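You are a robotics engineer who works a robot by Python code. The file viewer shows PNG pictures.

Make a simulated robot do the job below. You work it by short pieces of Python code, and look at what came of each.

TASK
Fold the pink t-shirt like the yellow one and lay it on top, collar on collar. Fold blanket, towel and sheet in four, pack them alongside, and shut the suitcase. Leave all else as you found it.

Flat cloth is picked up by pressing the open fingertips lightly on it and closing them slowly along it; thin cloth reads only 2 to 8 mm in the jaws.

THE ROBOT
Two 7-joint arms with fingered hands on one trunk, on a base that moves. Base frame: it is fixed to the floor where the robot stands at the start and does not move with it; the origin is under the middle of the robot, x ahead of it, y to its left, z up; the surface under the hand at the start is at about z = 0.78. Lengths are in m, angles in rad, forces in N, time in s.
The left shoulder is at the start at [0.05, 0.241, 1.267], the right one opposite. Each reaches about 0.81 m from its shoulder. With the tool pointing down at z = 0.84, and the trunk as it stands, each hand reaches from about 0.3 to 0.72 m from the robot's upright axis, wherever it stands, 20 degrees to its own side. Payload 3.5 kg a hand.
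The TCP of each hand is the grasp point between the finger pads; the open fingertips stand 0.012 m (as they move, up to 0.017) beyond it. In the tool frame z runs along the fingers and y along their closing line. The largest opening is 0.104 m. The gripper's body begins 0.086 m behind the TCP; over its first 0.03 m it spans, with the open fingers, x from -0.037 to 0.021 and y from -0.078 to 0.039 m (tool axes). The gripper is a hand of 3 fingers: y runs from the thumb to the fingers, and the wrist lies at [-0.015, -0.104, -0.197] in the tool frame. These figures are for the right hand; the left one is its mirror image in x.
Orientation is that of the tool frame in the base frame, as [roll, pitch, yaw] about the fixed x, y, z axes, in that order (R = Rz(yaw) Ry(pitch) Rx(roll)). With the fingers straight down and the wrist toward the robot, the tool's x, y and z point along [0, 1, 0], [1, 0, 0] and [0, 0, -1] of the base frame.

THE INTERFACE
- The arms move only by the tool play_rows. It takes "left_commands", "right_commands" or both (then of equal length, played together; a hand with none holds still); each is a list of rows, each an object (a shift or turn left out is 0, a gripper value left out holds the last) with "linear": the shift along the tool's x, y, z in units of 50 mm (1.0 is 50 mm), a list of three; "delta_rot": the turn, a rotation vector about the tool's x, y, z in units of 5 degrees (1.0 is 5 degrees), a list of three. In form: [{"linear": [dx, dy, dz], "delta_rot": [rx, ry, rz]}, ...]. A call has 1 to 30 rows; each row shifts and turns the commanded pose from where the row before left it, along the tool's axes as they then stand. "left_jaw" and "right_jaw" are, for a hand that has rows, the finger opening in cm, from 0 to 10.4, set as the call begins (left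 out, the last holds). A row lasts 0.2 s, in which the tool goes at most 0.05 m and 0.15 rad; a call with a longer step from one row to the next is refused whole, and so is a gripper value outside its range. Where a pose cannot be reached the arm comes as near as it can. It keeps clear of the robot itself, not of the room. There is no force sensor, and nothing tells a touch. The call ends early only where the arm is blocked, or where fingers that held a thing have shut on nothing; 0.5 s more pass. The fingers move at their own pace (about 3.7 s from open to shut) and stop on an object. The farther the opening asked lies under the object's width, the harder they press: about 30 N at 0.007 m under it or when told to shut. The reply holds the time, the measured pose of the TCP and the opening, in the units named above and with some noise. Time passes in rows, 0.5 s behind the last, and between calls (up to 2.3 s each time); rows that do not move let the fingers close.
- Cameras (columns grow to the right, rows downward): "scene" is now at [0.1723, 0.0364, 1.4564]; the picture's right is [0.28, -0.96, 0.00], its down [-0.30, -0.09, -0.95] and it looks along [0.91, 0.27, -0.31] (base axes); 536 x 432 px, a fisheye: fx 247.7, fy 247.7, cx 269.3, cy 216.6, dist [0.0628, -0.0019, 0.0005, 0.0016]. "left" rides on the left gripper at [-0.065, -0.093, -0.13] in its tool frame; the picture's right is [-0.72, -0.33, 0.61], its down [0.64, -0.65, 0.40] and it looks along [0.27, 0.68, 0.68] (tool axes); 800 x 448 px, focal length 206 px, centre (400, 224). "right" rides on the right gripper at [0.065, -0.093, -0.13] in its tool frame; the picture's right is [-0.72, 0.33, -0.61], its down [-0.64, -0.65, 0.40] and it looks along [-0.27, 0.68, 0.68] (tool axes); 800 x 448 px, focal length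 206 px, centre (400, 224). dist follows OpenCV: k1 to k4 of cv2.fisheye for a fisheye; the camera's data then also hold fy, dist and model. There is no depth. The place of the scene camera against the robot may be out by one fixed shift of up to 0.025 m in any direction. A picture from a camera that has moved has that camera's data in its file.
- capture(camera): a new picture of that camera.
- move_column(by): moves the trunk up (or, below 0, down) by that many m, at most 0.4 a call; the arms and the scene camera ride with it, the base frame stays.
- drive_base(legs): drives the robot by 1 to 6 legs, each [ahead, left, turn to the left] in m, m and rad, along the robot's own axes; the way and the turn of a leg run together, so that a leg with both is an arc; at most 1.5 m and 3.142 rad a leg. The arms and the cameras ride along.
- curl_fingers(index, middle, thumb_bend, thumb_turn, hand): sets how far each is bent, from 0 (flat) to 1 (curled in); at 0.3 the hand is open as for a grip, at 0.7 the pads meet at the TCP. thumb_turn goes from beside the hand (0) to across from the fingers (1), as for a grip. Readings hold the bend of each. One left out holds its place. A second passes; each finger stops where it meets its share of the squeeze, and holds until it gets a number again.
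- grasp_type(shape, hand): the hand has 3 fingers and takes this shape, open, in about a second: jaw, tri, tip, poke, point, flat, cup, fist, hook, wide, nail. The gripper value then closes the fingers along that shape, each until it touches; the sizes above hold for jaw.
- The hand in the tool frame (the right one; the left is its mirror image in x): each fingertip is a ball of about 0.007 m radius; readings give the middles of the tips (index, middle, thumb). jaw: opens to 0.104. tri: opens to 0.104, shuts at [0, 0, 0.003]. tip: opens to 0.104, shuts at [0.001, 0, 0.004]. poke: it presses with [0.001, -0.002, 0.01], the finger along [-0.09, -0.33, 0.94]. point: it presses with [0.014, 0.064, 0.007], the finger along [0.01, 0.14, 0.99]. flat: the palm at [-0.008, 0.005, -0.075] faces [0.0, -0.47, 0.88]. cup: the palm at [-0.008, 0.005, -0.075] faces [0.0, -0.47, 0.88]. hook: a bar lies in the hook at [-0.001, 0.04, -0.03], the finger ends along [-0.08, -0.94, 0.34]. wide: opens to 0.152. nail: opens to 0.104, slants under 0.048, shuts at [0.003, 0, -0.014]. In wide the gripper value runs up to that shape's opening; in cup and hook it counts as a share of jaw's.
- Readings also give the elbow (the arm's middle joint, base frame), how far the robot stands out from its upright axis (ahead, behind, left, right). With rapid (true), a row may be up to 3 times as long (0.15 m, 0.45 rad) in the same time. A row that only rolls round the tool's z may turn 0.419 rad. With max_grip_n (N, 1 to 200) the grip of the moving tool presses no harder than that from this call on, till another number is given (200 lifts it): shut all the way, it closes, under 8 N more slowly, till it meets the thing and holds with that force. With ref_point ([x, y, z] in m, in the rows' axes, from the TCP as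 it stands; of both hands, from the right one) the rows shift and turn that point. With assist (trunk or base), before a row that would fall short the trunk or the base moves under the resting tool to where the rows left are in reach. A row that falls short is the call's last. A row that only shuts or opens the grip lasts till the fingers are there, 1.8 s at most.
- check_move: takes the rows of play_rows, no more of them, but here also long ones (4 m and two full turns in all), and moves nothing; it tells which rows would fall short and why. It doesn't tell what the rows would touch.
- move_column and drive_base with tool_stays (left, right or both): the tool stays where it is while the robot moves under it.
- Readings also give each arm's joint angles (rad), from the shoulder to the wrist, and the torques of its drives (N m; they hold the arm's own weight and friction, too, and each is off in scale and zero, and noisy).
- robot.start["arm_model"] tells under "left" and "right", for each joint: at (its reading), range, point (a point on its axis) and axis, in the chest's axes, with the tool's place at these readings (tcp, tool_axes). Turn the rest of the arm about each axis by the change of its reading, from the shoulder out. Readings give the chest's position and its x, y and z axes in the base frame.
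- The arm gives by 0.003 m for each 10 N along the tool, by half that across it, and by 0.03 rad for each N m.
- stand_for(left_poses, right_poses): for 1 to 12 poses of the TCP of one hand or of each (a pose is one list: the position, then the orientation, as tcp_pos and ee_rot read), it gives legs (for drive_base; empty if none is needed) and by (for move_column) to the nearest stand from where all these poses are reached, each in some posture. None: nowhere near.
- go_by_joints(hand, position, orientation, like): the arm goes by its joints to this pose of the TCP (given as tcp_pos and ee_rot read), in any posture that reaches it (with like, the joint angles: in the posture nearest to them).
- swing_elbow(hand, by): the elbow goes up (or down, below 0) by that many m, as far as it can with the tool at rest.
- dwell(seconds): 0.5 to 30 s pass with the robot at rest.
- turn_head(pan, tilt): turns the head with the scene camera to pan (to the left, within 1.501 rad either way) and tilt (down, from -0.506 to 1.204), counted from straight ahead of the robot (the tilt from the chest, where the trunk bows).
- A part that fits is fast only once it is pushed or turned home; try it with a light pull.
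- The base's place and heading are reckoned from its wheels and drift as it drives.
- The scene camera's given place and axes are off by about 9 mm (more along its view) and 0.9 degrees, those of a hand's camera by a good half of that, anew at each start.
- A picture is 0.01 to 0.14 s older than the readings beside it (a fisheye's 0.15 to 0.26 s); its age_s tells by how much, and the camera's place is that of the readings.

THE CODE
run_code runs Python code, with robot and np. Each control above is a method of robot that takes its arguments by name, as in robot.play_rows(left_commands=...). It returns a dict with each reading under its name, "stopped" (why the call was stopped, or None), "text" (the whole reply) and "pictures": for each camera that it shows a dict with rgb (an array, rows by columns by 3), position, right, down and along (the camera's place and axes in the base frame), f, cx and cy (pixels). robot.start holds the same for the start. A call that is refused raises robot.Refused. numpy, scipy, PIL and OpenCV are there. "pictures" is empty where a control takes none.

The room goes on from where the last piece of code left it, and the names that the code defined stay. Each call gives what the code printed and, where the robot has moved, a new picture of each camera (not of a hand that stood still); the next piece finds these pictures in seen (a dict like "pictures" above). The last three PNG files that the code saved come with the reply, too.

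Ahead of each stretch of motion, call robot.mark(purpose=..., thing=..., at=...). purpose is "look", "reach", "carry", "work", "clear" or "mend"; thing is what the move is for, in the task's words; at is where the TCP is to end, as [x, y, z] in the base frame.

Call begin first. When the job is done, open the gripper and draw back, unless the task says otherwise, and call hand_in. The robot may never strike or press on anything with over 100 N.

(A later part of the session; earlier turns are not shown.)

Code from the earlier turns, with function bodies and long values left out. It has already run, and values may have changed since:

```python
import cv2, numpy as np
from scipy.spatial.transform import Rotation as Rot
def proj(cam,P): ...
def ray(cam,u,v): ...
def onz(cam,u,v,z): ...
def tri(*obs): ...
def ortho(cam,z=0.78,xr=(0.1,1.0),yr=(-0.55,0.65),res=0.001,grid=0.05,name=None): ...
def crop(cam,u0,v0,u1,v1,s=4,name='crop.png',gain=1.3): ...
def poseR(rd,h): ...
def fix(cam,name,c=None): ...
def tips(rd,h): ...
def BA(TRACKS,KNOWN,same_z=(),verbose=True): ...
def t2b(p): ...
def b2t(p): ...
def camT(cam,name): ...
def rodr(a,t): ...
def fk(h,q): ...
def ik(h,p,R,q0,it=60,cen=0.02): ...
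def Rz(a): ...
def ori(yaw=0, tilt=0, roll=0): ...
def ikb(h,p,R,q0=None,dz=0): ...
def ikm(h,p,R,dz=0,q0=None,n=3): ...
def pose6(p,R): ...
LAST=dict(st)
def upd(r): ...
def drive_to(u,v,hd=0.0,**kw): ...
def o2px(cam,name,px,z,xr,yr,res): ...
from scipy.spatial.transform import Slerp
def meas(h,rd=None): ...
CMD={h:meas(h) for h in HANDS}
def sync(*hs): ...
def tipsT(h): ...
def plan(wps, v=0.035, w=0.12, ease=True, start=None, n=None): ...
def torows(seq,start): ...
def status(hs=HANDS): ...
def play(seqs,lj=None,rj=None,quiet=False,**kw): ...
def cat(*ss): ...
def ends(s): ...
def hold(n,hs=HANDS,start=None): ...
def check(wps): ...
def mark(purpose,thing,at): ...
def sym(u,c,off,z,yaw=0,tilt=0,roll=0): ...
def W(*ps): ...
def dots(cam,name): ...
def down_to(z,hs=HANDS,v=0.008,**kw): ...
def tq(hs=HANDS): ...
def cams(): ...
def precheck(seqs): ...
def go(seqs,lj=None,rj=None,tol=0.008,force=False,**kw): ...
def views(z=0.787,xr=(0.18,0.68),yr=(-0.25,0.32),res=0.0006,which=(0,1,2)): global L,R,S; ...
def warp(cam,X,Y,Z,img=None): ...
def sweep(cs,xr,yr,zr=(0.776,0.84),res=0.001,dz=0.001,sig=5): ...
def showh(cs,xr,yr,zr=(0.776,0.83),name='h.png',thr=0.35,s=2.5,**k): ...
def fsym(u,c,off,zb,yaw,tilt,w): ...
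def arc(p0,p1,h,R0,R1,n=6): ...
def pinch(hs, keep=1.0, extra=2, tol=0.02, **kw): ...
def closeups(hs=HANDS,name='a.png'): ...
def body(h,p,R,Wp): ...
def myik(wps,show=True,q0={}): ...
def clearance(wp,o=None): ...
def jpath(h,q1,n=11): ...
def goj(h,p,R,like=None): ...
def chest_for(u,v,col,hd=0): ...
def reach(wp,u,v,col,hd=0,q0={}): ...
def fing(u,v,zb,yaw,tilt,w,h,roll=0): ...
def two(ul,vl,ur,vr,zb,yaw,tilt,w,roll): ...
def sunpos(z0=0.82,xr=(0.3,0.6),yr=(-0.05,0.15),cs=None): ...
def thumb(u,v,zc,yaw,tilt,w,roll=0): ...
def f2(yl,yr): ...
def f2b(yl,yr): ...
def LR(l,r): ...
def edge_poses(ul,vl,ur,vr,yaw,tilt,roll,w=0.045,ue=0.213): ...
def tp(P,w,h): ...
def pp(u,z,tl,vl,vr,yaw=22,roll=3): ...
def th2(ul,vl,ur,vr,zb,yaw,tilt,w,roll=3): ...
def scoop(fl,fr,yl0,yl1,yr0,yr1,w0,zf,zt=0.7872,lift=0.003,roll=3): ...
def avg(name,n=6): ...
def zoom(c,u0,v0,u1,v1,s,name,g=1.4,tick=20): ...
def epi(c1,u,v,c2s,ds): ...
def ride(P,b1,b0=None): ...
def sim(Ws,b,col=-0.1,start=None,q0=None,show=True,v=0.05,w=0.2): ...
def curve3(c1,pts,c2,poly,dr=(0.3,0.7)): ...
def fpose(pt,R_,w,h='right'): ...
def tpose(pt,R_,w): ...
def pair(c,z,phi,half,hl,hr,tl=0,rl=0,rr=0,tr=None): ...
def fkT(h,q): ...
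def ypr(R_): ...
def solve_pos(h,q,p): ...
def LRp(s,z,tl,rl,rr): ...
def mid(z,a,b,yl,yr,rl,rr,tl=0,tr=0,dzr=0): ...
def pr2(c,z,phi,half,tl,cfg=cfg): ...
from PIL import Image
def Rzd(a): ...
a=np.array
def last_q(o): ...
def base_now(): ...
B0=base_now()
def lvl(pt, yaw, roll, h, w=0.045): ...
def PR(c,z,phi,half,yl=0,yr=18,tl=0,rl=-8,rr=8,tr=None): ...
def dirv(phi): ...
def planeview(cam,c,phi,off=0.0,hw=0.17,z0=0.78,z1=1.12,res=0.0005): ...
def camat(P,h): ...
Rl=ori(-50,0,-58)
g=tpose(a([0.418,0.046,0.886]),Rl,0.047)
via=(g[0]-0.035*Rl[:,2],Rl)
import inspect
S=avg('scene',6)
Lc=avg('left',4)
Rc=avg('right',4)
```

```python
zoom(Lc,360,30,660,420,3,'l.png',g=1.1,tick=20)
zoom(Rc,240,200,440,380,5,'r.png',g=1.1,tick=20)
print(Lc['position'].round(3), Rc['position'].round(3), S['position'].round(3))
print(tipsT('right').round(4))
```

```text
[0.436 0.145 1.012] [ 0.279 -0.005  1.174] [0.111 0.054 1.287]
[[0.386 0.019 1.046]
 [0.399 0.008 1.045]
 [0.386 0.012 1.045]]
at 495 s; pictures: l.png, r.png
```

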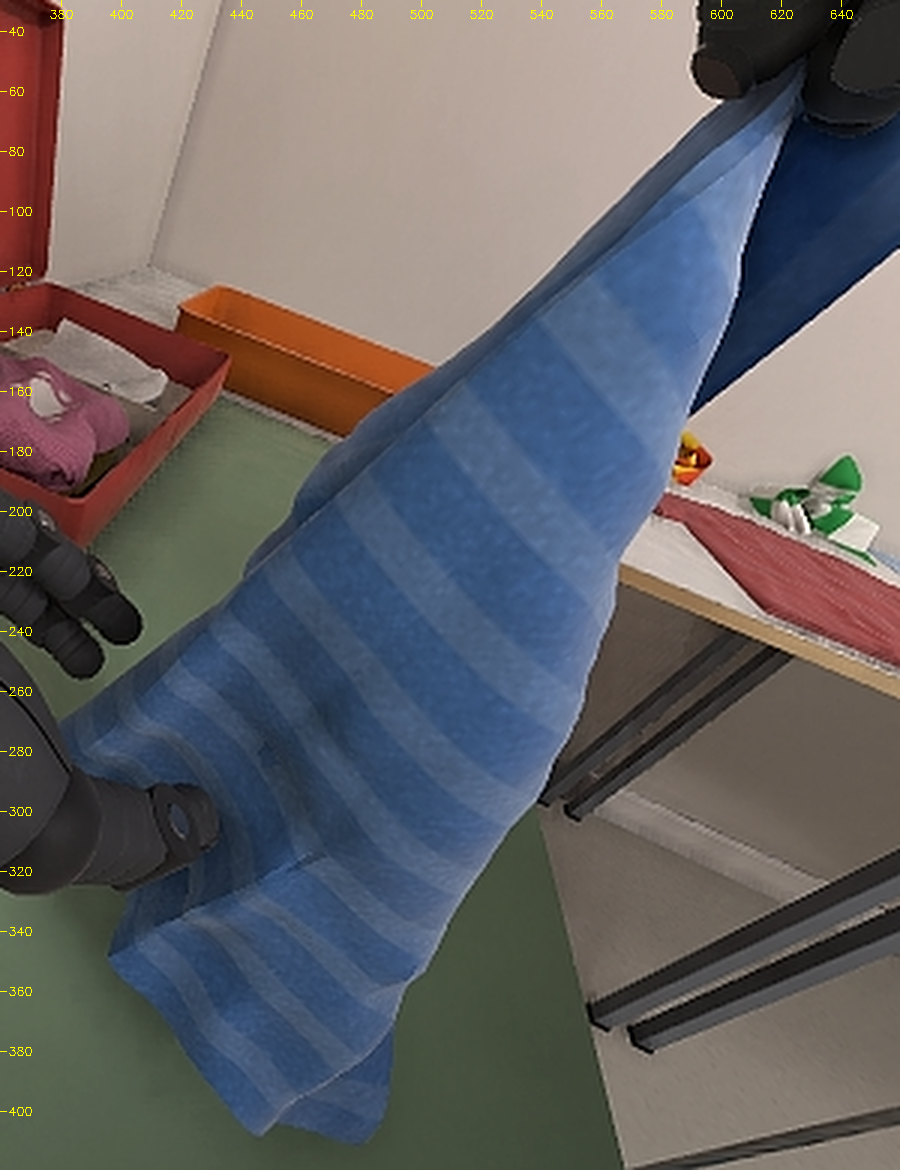

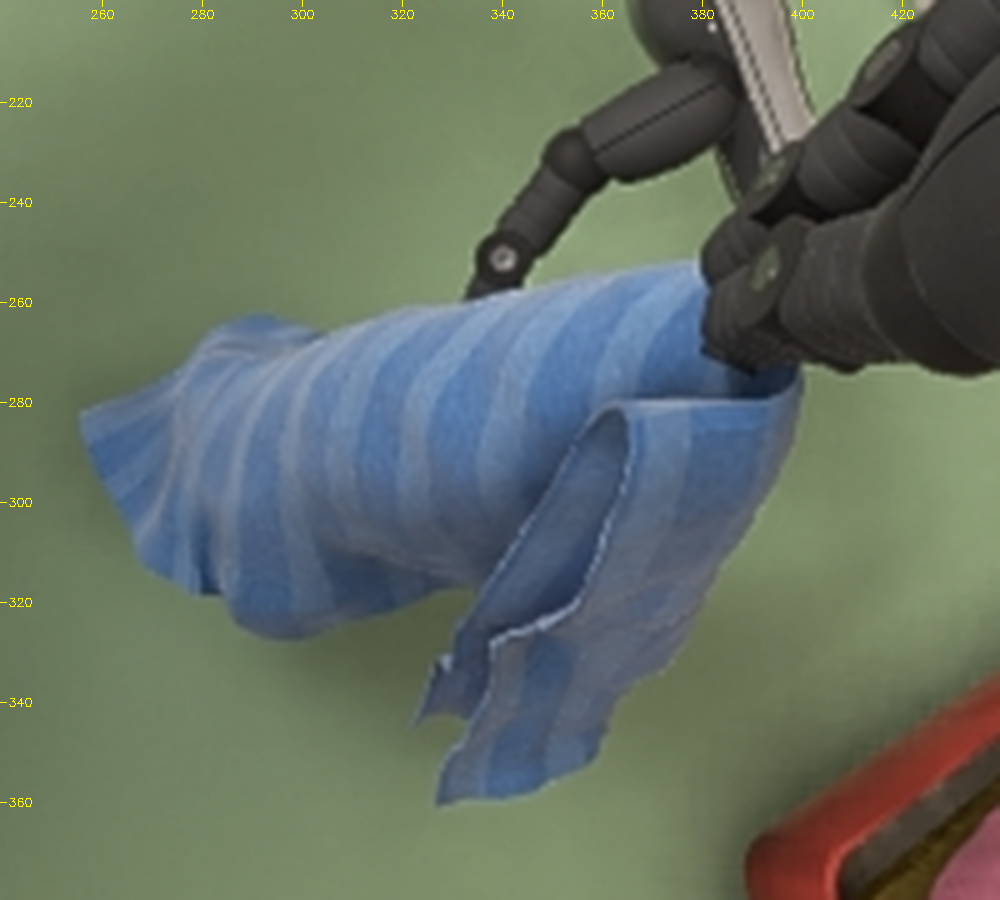

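```python
from scipy.optimize import least_squares
px=a([(594,88),(547,130),(508,163),(477,191),(452,214),(431,232),(415,246),(401,256),(390,266)],float)
def res(x,sp):
    p0=x[:3]; d=a([np.cos(x[3])*np.sin(x[4]),np.sin(x[3])*np.sin(x[4]),-np.cos(x[4])])
    P=p0+np.arange(len(px))[:,None]*sp*d
    r=(proj(Lc,P)-px).ravel()
    c=a([0.388,0.014,1.042]); e=c-p0; e=e-d*(e@d)
    return np.r_[r,e*500]
for sp in (0.0205,0.02125,0.022):
    o=least_squares(res,[0.395,0.015,1.03,0.2,0.4],args=(sp,)); x=o.x
    d=a([np.cos(x[3])*np.sin(x[4]),np.sin(x[3])*np.sin(x[4]),-np.cos(x[4])])
    P=x[:3]+np.arange(10)[:,None]*sp*d
    p,R=CMD['left']
    print(sp,o.cost.round(1),x[:3].round(3),d.round(3)); print(((P-p)@R).round(3)[5:]); print(P[5:].round(3))
print(CMD['left'][1].round(2))
```

```text
0.0205 31.0 [0.398 0.023 1.027] [ 0.328 -0.003 -0.945]
[[-0.04  -0.005 -0.016]
 [-0.021 -0.001 -0.01 ]
 [-0.002  0.003 -0.004]
 [ 0.017  0.008  0.002]
 [ 0.036  0.012  0.008]]
[[0.431 0.022 0.93 ]
 [0.438 0.022 0.911]
 [0.445 0.022 0.891]
 [0.451 0.022 0.872]
 [0.458 0.022 0.853]]
0.02125 22.0 [0.397 0.019 1.027] [ 0.325 -0.013 -0.946]
[[-0.039 -0.002 -0.012]
 [-0.019  0.003 -0.006]
 [ 0.001  0.007  0.001]
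 [ 0.02   0.012  0.007]
 [ 0.04   0.016  0.013]]
[[0.431 0.018 0.927]
 [0.438 0.018 0.907]
 [0.445 0.017 0.887]
 [0.452 0.017 0.867]
 [0.459 0.017 0.847]]
0.022 16.8 [0.395 0.016 1.028] [ 0.322 -0.023 -0.946]
[[-0.038  0.001 -0.008]
 [-0.018  0.006 -0.001]
 [ 0.003  0.011  0.006]
 [ 0.023  0.016  0.012]
 [ 0.044  0.021  0.019]]
[[0.431 0.014 0.924]
 [0.438 0.013 0.903]
 [0.445 0.013 0.882]
 [0.452 0.012 0.861]
 [0.459 0.012 0.841]]
[[ 0.41  0.64 -0.65]
 [ 0.34 -0.77 -0.55]
 [-0.85  0.   -0.53]]
at 495 s; pictures: none, as the robot has not moved
```

```python
p,R=CMD['left']; th=p+R@a([0,-0.032,0.003])
R2=R@Rot.from_euler('x',15,degrees=True).as_matrix(); p2=th+R[:,2]*0.002-R2@a([0,-0.032,0.003])
print(p2.round(3),R2.round(2))
p3=p2-R2[:,1]*0.0236
o,s,cl=sim([{'left':(p2,R2),'right':CMD['right']} if False else LR((p2,R2),CMD['right']),LR((p3,R2),CMD['right'])],B0,start=CMD)
```

```text
[0.434 0.018 0.882] [[ 0.41  0.45 -0.79]
 [ 0.34 -0.88 -0.33]
 [-0.85 -0.14 -0.51]]
   l 39 46
   r 50 50
   c  7  8
at 495 s; pictures: none, as the robot has not moved
```

```python
mark('reach','sheet',p3)
go(plan({'left':[(p2,R2)]},n=4))
Lc=avg('left',2); zoom(Lc,340,180,560,420,4,'l0.png',g=1.2,tick=20)
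w=LAST['left_grip_width']; n=8
seq={'left':[(p2-R2[:,1]*w/2*min(1,(i+1)/n),R2) for i in range(n+2)]}
go(seq,lj=0,tol=0.02,max_grip_n=15)
def tool_tips(h):
    p,R=meas(h); return ((tipsT(h)-b2t(p))@(Rz(0)@np.eye(3))).round(4)
print([k for k in LAST if 'tip' in k]); print([LAST[k] for k in LAST if 'tip' in k])
Lc=avg('left',3); zoom(Lc,340,180,560,420,4,'l.png',g=1.2,tick=20)
```

```text
t 496.2 rows 4
  left p [0.43  0.019 0.882] err mm [-3.4  1.1  0.3] rot err deg [-0.  -0.2  0.3] w 0.0472 tips z [0.881 0.867 0.885] bend [0.51, 0.51, 0.52, 1.0]
t 499.3 rows 10
  left p [0.423 0.039 0.885] err mm [-0.3  0.4 -0. ] rot err deg [-0.  -0.2 -0.1] w 0.0 tips z [0.887 0.875 0.884] bend [0.7, 0.71, 0.7, 1.0]
['left_fingertips', 'right_fingertips']
[[[-0.005, 0.0019, 0.0041], [0.0106, -0.0001, 0.0036], [0.0007, -0.0103, 0.0037]], [[0.0052, 0.0003, 0.0037], [-0.0119, 0.0023, 0.0043], [-0.0008, -0.0047, 0.0043]]]
at 500 s; pictures: scene, left, l0.png, l.png
```

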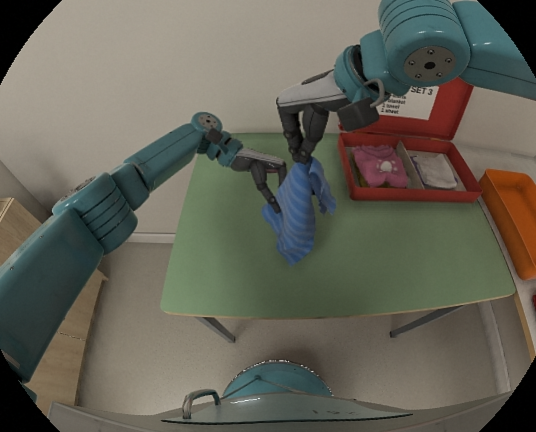

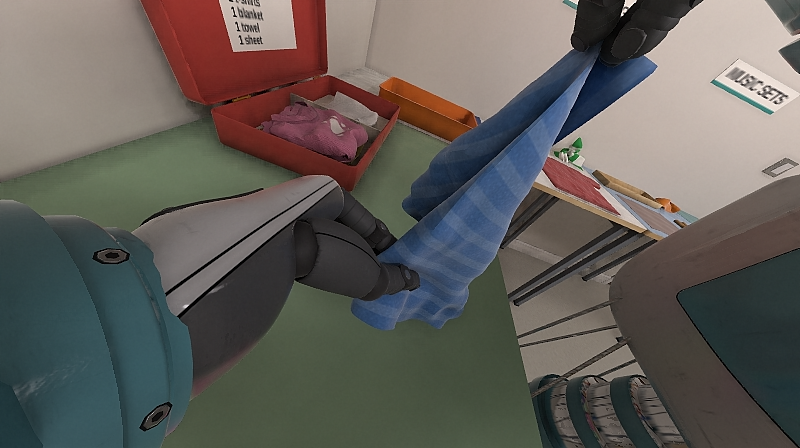

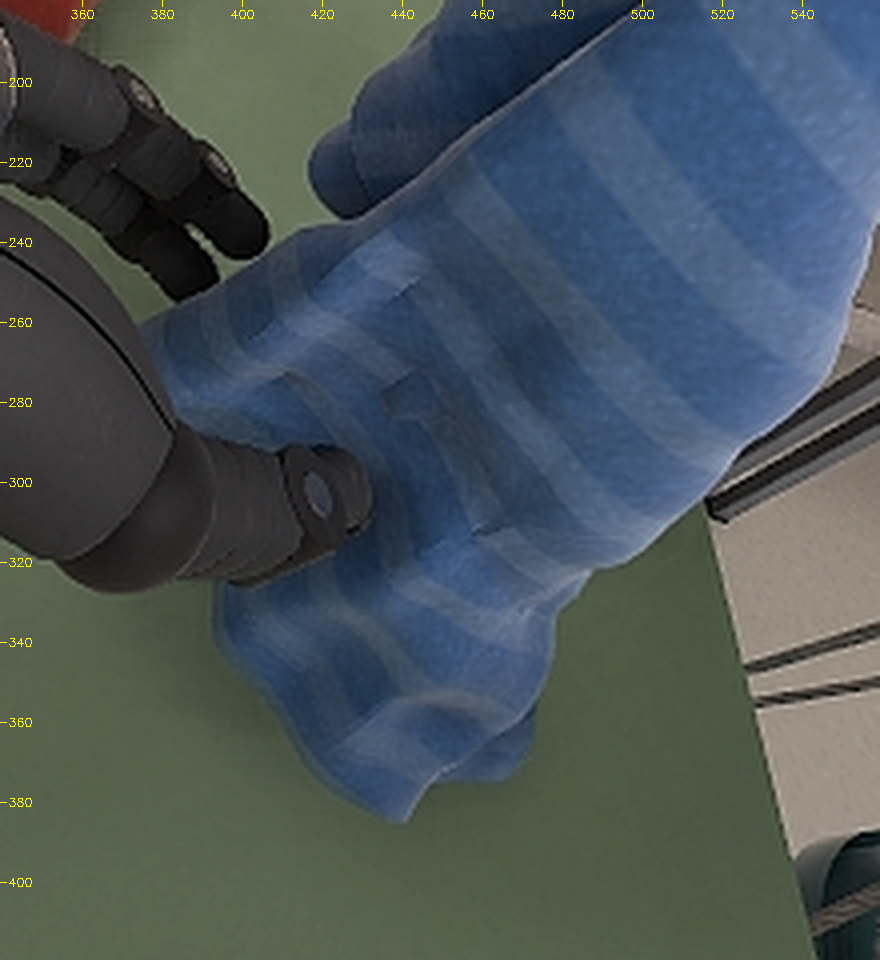

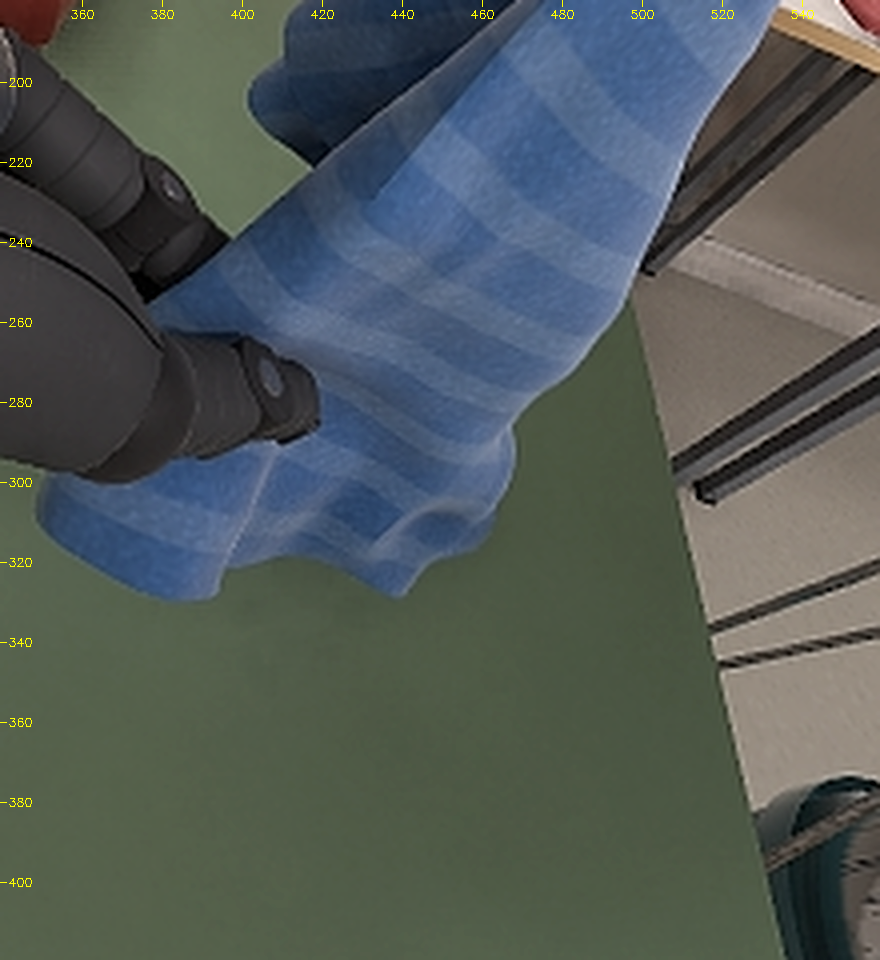

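```python
E=PR((0.555,0.02),0.96,-45,0.078,yl=-2,yr=16,tl=5)
def blend(f,fr=None):
    pl,Rl=CMD['left']; pr_,Rr=CMD['right']
    (el,REl),(er,REr)=(E['left'],E['right']) if isinstance(E,dict) else E
    if isinstance(el,tuple): el,REl=el; er,REr=er
    c0=(pl+pr_)/2; c1=(el+er)/2; d0=pl-pr_; d1=el-er
    L=np.linalg.norm(d0)*(1-min(1,2*f))+np.linalg.norm(d1)*min(1,2*f)
    u0=d0/np.linalg.norm(d0); u1=d1/np.linalg.norm(d1); om=np.arccos(u0@u1)
    u=(np.sin((1-f)*om)*u0+np.sin(f*om)*u1)/np.sin(om); c=c0*(1-f)+c1*f+a([0,0,0.012*np.sin(np.pi*f)])
    S_=lambda A,B,t: Slerp([0,1],Rot.from_matrix([A,B]))(t).as_matrix()
    return LR((c+u*L/2,S_(Rl,REl,f)),(c-u*L/2,S_(Rr,REr,f)))
print(type(E), E)
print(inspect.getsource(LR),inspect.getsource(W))
```

```text
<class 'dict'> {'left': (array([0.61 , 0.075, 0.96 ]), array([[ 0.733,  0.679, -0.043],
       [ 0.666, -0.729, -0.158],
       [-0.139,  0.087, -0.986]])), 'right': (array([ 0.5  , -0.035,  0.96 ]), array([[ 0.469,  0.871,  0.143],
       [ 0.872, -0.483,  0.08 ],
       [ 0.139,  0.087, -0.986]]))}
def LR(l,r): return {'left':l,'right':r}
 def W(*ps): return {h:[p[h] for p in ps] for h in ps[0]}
at 500 s; pictures: none, as the robot has not moved
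```

```python
Ws=[blend(f) for f in (0.17,0.34,0.5,0.67,0.84,1.0)]
for x in Ws: print(x['left'][0].round(3),x['right'][0].round(3),np.linalg.norm(x['left'][0]-x['right'][0]).round(3))
o,s,cl=sim(Ws,B0,start=CMD,v=0.03,w=0.12)
lay=[PR((0.555,0.02),0.925,-45,0.078,yl=-2,yr=16,tl=5),PR((0.53,0.045),0.885,-45,0.078,yl=-2,yr=16,tl=3),PR((0.49,0.085),0.83,-45,0.078,yl=-2,yr=16,tl=0),PR((0.455,0.12),0.80,-45,0.078,yl=-2,yr=16,tl=0)]
o2,s2,cl2=sim(lay,B0,start=E,q0=last_q(o),v=0.03)
```

```text
[0.46  0.05  0.899] [0.403 0.002 1.046] 0.165
[0.495 0.059 0.914] [ 0.419 -0.01   1.037] 0.16
[0.525 0.065 0.928] [ 0.436 -0.019  1.024] 0.156
[0.557 0.071 0.94 ] [ 0.455 -0.027  1.006] 0.156
[0.586 0.075 0.951] [ 0.477 -0.032  0.984] 0.156
[0.61  0.075 0.96 ] [ 0.5   -0.035  0.96 ] 0.156
   l 44 42 41 41 43 44 45 47 51 52 53
   r 48 47 46 46 47 49 52 56 62 61 57
   c  9 10 10 10 10 10 10 10 10  8  5
Traceback (most recent call last):
  File "code267", line 5, in <module>
    o2,s2,cl2=sim(lay,B0,start=E,q0=last_q(o),v=0.03)
                                    ~~~~~~^^^
  File "code208", line 2, in last_q
    def last_q(o): return {h:np.round(o[0][h][-1][0],2) for h in o[0]}
                                                                 ~^^^
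KeyError: 0
at 500 s; pictures: none, as the robot has not moved
```

```python
mark('work','sheet',E['left'][0])
go(plan(W(*Ws),v=0.02,w=0.08))
print(LAST['left_fingertips'],LAST['right_fingertips'])
S=avg('scene',6); Lc=avg('left',3); Rc=avg('right',3)
zoom(S,200,90,400,260,5,'s.png')
zoom(Lc,200,130,620,448,2.5,'l.png',g=1.2,tick=20)
zoom(Rc,180,130,600,448,2.5,'r.png',g=1.2,tick=20)
```

```text
t 503.9 rows 18
  left p [0.609 0.076 0.96 ] err mm [-1.2  0.7  0.1] rot err deg [-0.1 -0.1  0.1] w 0.0 tips z [0.958 0.955 0.955] bend [0.71, 0.72, 0.7, 1.0]
  right p [ 0.499 -0.035  0.96 ] err mm [-0.7  0.2 -0.5] rot err deg [-0.1 -0.2  0.3] w 0.0 tips z [0.956 0.954 0.955] bend [0.7, 0.71, 0.7, 1.0]
[[-0.0038, 0.001, 0.0026], [0.0106, -0.0001, 0.0036], [0.0028, -0.0099, 0.0042]] [[0.0054, 0.0026, 0.0044], [-0.012, 0.0007, 0.0043], [-0.0008, -0.0047, 0.0043]]
at 505 s; pictures: scene, right, left, s.png, l.png, r.png
```

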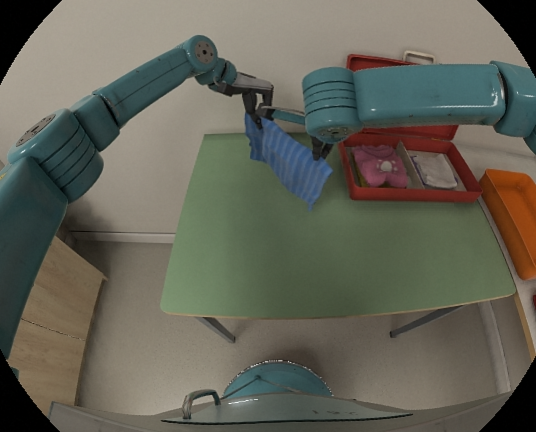

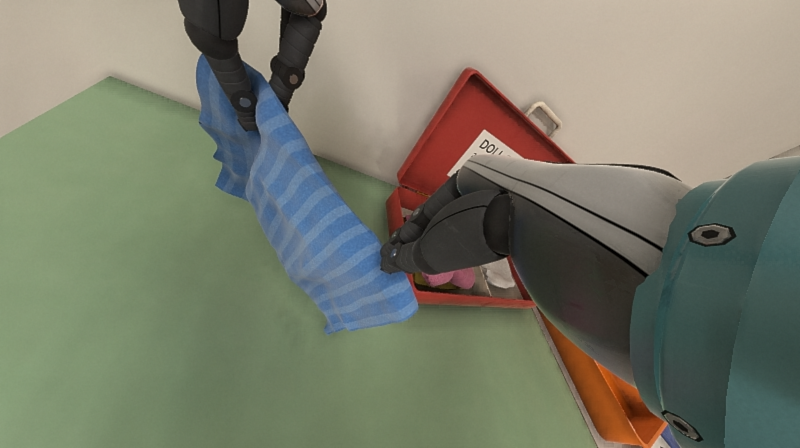

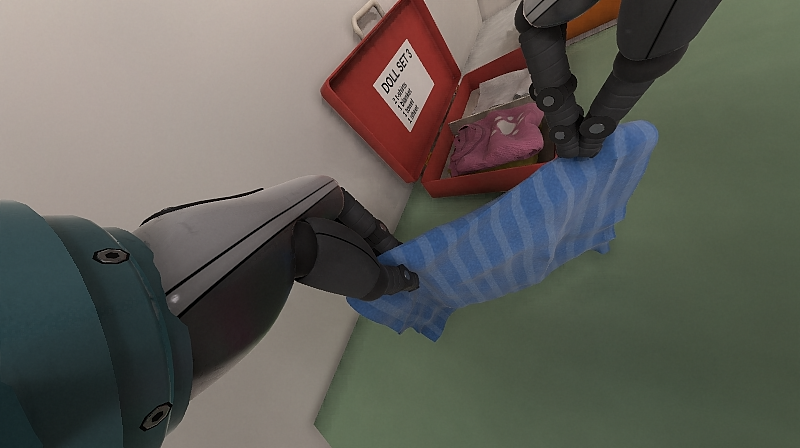

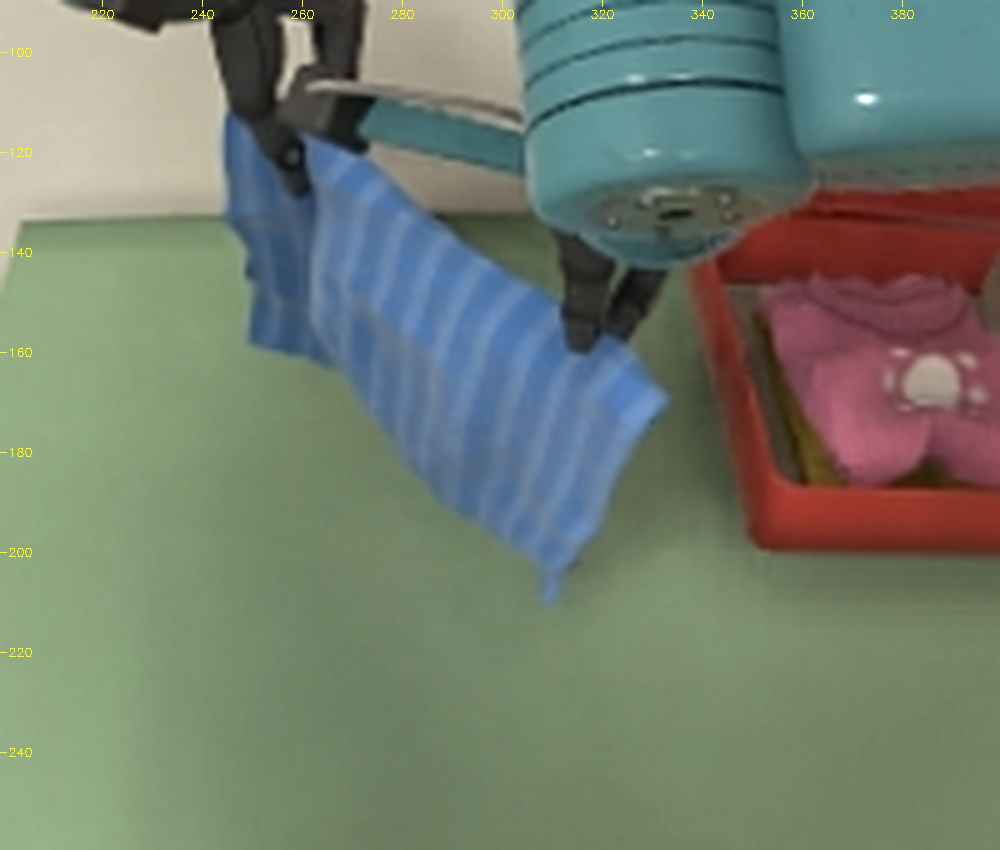

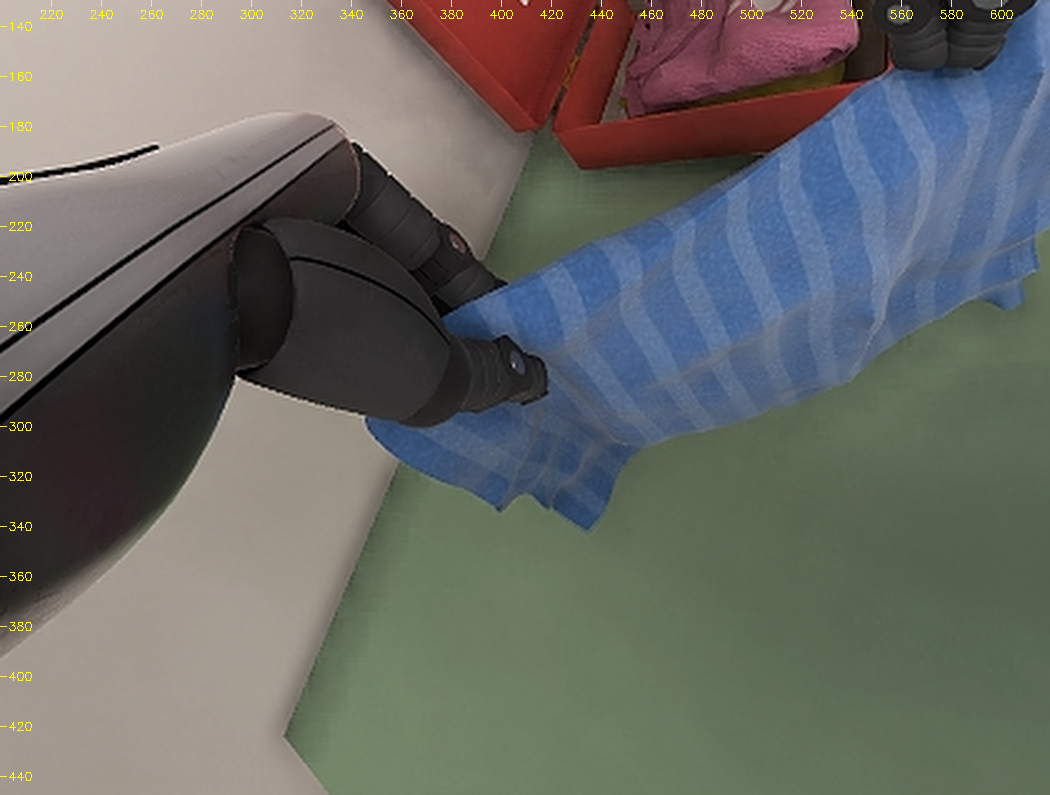

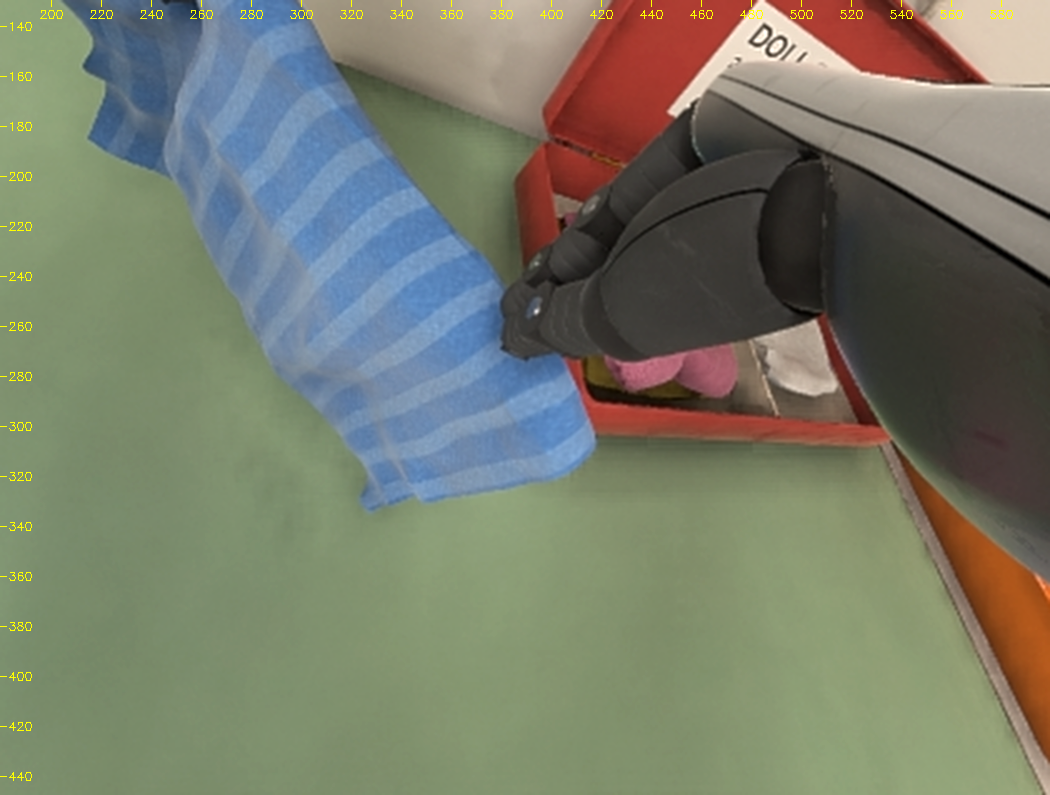

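```python
print('M',tri((Lc,434,342),(Rc,215,184),(S,249.5,158.5)))
print('nearR',tri((Lc,614,238),(Rc,347,329),(S,314,203)))
print('farR',tri((Lc,604,253),(Rc,327,334),(S,309,210)))
print('kink',tri((Lc,399,334),(Rc,212,155)))
print('crease R',tri((Lc,657,128),(Rc,416,308),(S,332,170)))
print('crease L',tri((Lc,347,298),(Rc,200,55),(S,245,113)))
im=np.hstack([planeview(c,(0.555,0.02),-45,z1=1.02) for c in (S,Rc)]); Image.fromarray(im).save('pv.png')
zoom(Lc,330,260,480,360,7,'l.png',g=1.5,tick=10)
zoom(Rc,180,40,300,220,5,'r.png',g=1.3,tick=10)
```

```text
M (array([0.634, 0.122, 0.826]), [0.0011, 0.0023, 0.0018])
nearR (array([ 0.469, -0.039,  0.828]), [0.0073, 0.0066, 0.0016])
farR (array([ 0.472, -0.031,  0.796]), [0.0018, 0.0023, 0.0011])
kink (array([0.669, 0.13 , 0.845]), [0.0042, 0.0042])
crease R (array([ 0.46 , -0.057,  0.944]), [0.0069, 0.0032, 0.0041])
crease L (array([0.626, 0.12 , 0.979]), [0.0071, 0.0037, 0.0034])
at 505 s; pictures: pv.png, l.png, r.png
```

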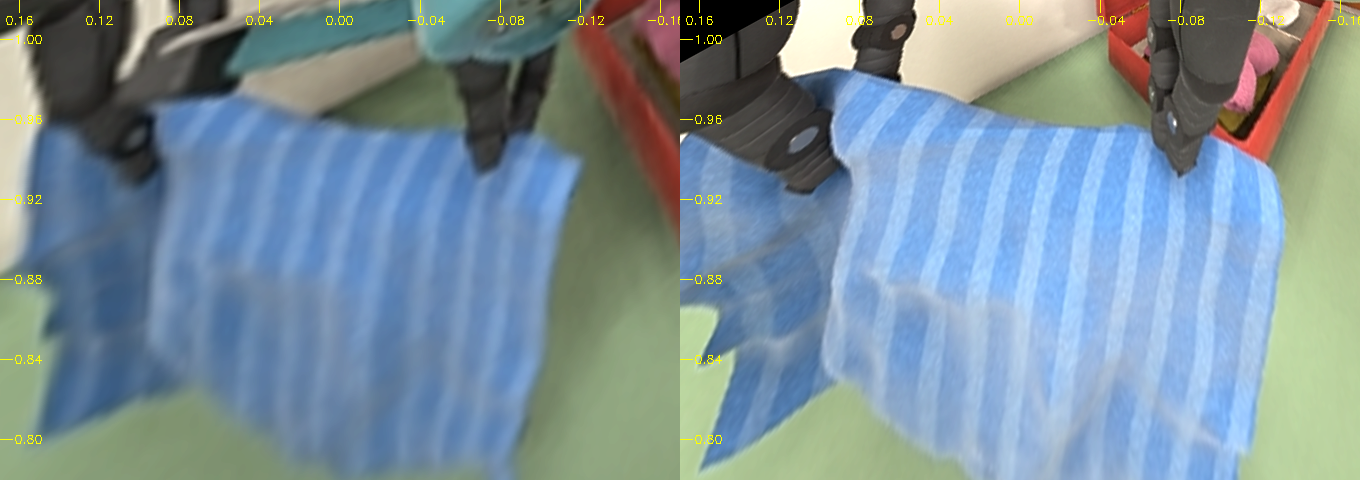

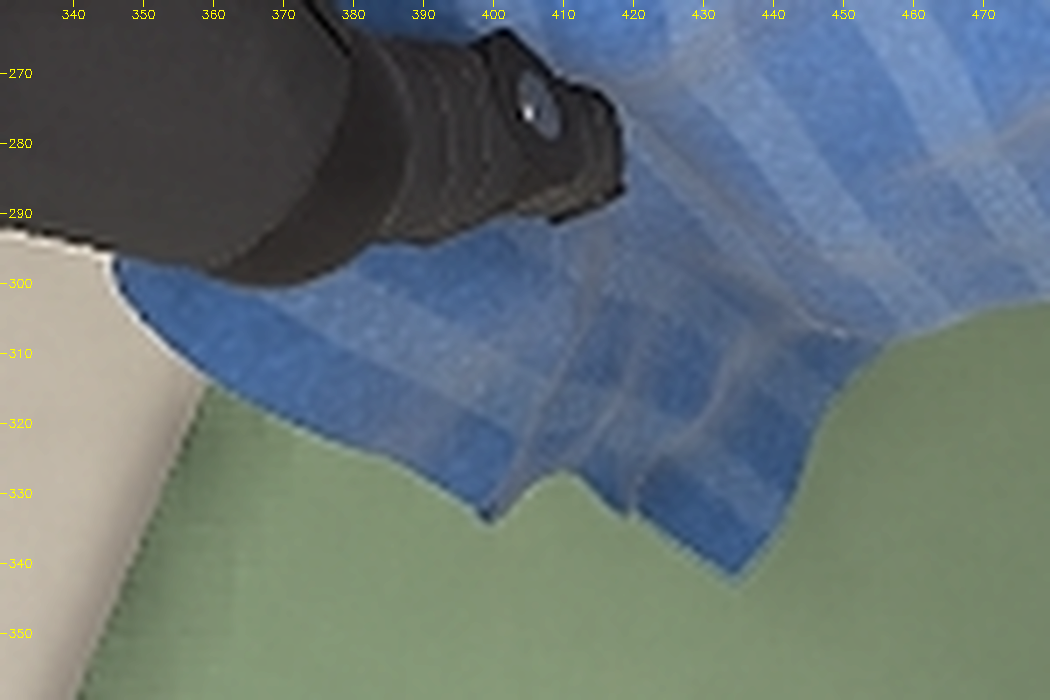

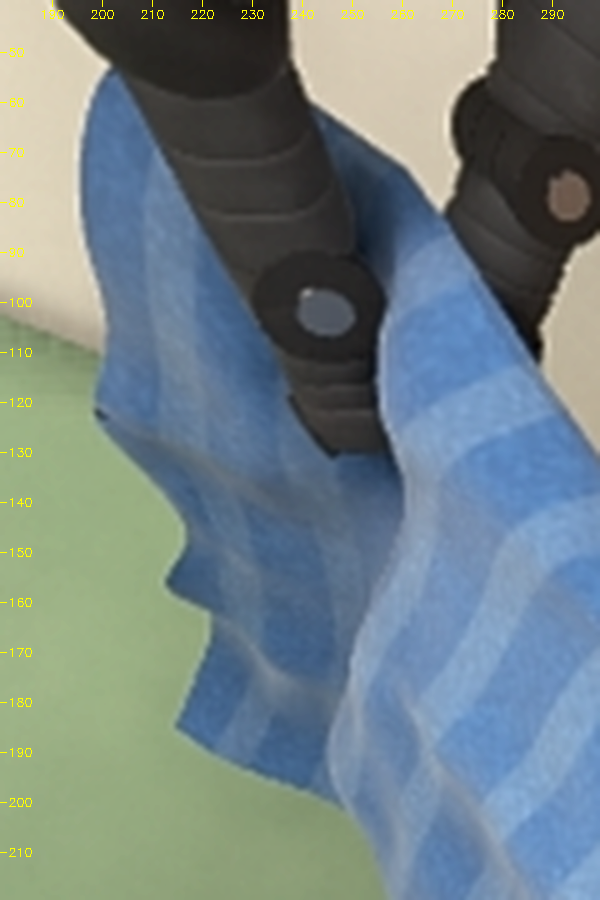

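```python
pts=[((347,298),(201,54)),((360,315),(195,80)),((399,334),(199,121)),((410,327),(217,146)),((419,333),(212,156)),((422,335),(222,162)),((434,342),(215,185))]
P=[]
for l,r in pts:
    p,e=tri((Lc,*l),(Rc,*r)); P.append(p); print(p.round(3),e,proj(S,p).round(1))
P=a(P); print(np.linalg.norm(np.diff(P,axis=0),axis=1).round(3),np.linalg.norm(np.diff(P,axis=0),axis=1).sum())
zoom(Lc,540,100,680,280,6,'l.png',g=1.5,tick=10)
zoom(Rc,290,260,430,350,7,'r.png',g=1.3,tick=10)
zoom(S,235,100,345,220,9,'s.png',g=1.5,tick=10)
```

```text
[0.625 0.118 0.982] [0.0049, 0.0049] [246.2 110.9]
[0.633 0.126 0.955] [0.0048, 0.0048] [244.2 118.7]
[0.618 0.125 0.924] [0.0009, 0.0009] [245.2 132.5]
[0.628 0.116 0.894] [0.0004, 0.0004] [249.9 139.6]
[0.622 0.118 0.885] [0.0002, 0.0002] [249.2 143.9]
[0.629 0.116 0.87 ] [0.0039, 0.0039] [250.6 146.5]
[0.631 0.121 0.83 ] [0.0005, 0.0005] [250.1 157.4]
[0.029 0.034 0.033 0.011 0.017 0.04 ] 0.1647025974285252
at 505 s; pictures: l.png, r.png, s.png
```

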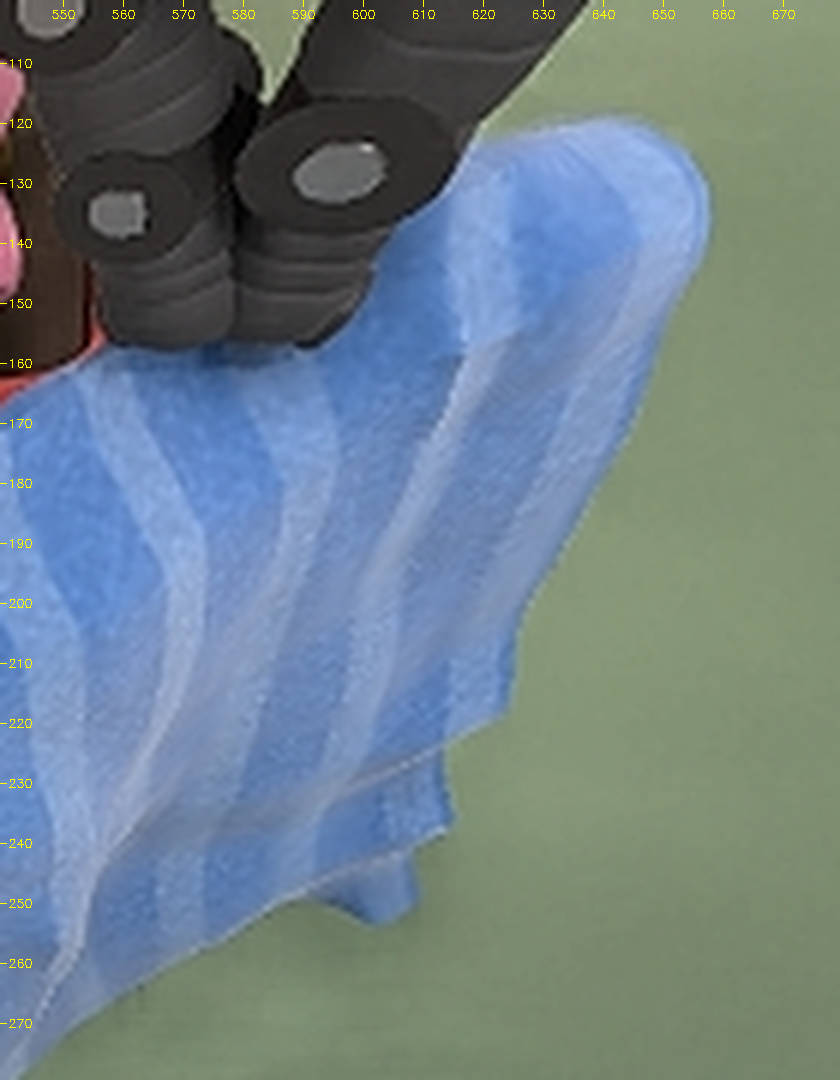

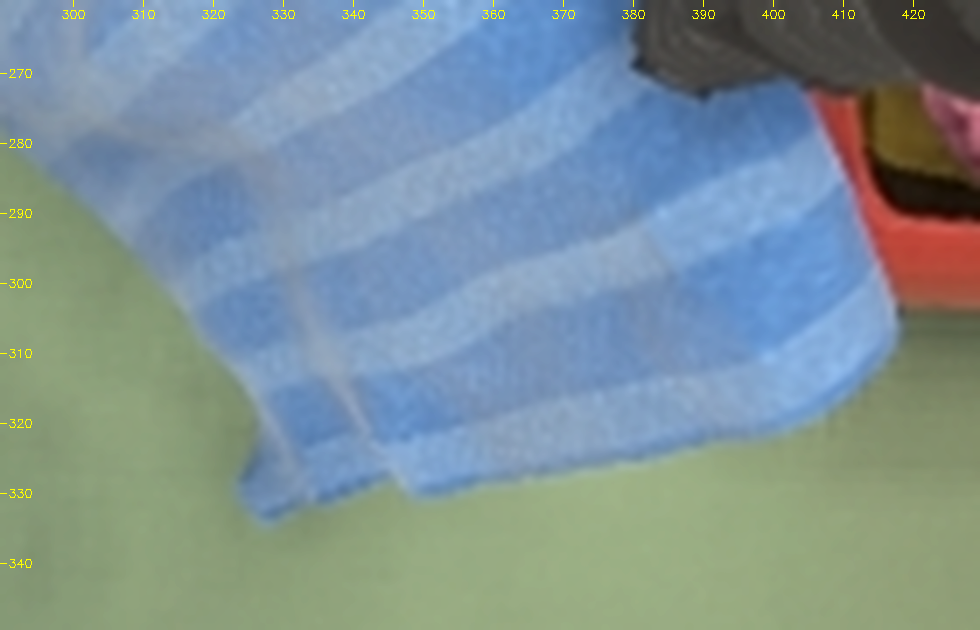

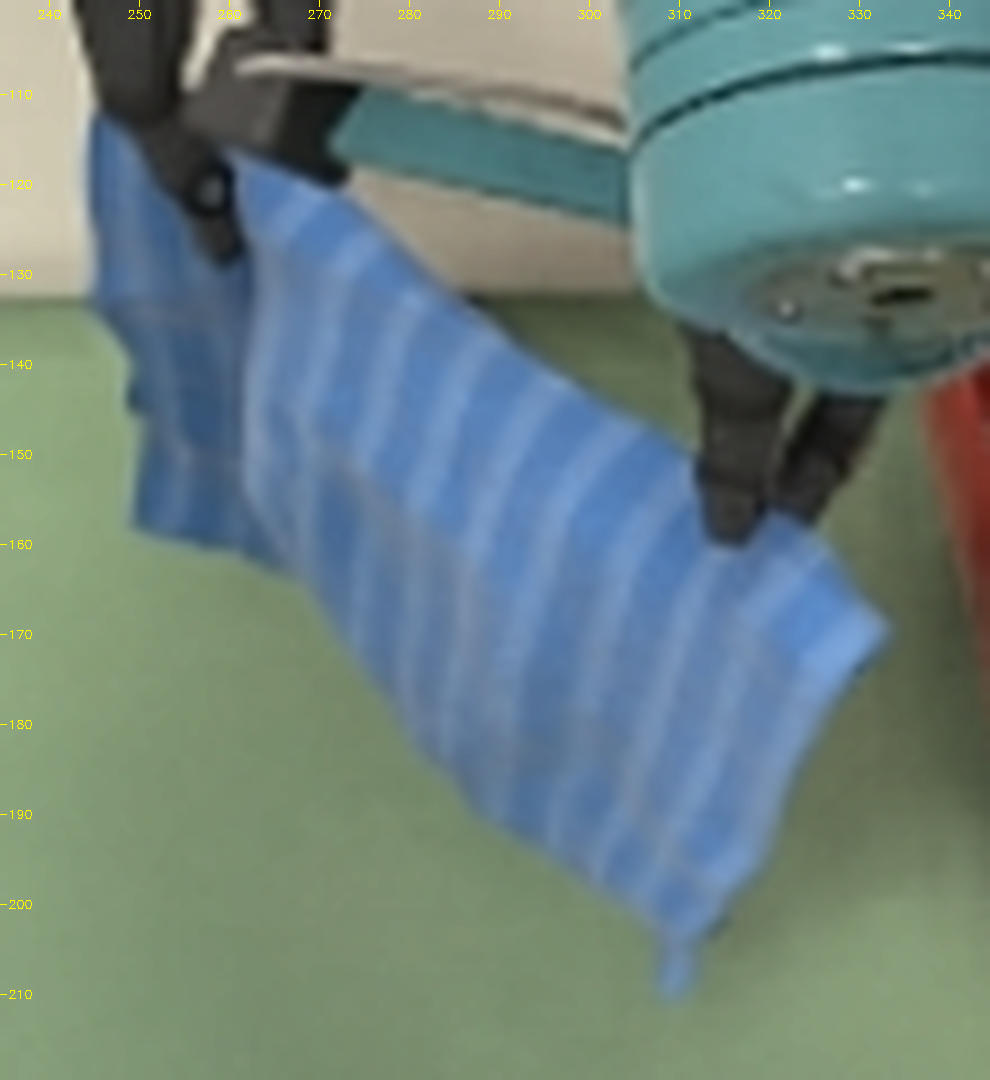

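```python
def layp(tl,yr=16,end=(0.445,0.13)):
    e=a(end); s0=a([0.555,0.02]); L=[]
    for f,z,t in ((0.1,0.94,5),(0.4,0.895,5+(tl-5)*0.4),(0.7,0.845,5+(tl-5)*0.7),(0.9,0.812,tl),(1.0,0.803,tl)):
        x=PR(s0+(e-s0)*f,z,-45,0.078,yl=-2+2*f,yr=16+(yr-16)*f,tl=t)
        if f<0.5: x['left']=(x['left'][0]-a([0,0,0.01]),x['left'][1])
        L.append(x)
    return L
for tl,yr in ((0,16),(10,16),(20,16),(20,24)):
    print(tl,yr); sim(layp(tl,yr),B0,start=CMD,v=0.03)
```

```text
0 16
   l 60 68 76 83 89 94 98 96
   r 56 55 53 52 51 48 44 38
   c  5  5  5  5  5  5  5  5
10 16
   l 60 70 80 88 95 99 99 99
   r 56 53 50 47 44 41 36 31
   c  5  5  5  5  5  5  5  5
20 16
   l 60 72 84 93 99 99 99 99
   r 56 52 46 41 36 33 26 20
   c  5  5  6  6  6  6  6  6
20 24
   l 60 72 84 93 99 99 99 99
   r 57 54 49 45 41 37 32 27
   c  5  6  6  6  7  7  7  8
at 505 s; pictures: none, as the robot has not moved
```

```python
L=layp(16,19)
mark('work','sheet',L[-1]['left'][0])
go(plan(W(*L),v=0.016,w=0.08))
print(LAST['left_fingertips'],LAST['right_fingertips'])
S=avg('scene',6); Lc=avg('left',3); Rc=avg('right',3)
zoom(S,190,150,360,290,6,'s.png')
ims=[ortho(c,0.786,(0.28,0.72),(-0.14,0.30),0.0008) for c in (Lc,Rc)]; Image.fromarray(np.hstack(ims)).save('o.png')
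```

```text
t 508.5 rows 17
  left p [0.499 0.186 0.803] err mm [-0.7  1.1 -0.4] rot err deg [ 0.3 -0.  -0.1] w 0.0 tips z [0.8   0.798 0.795] bend [0.71, 0.72, 0.7, 1.0]
  right p [0.39  0.075 0.802] err mm [-0.4 -0.1 -1.1] rot err deg [0.  0.1 0.3] w 0.0 tips z [0.799 0.796 0.796] bend [0.7, 0.71, 0.7, 1.0]
[[-0.0034, 0.0001, 0.0027], [0.0106, -0.0001, 0.0036], [0.0028, -0.0099, 0.0042]] [[0.0054, 0.0026, 0.0044], [-0.012, 0.0007, 0.0043], [-0.0008, -0.0047, 0.0043]]
at 509 s; pictures: scene, right, left, s.png, o.png
```

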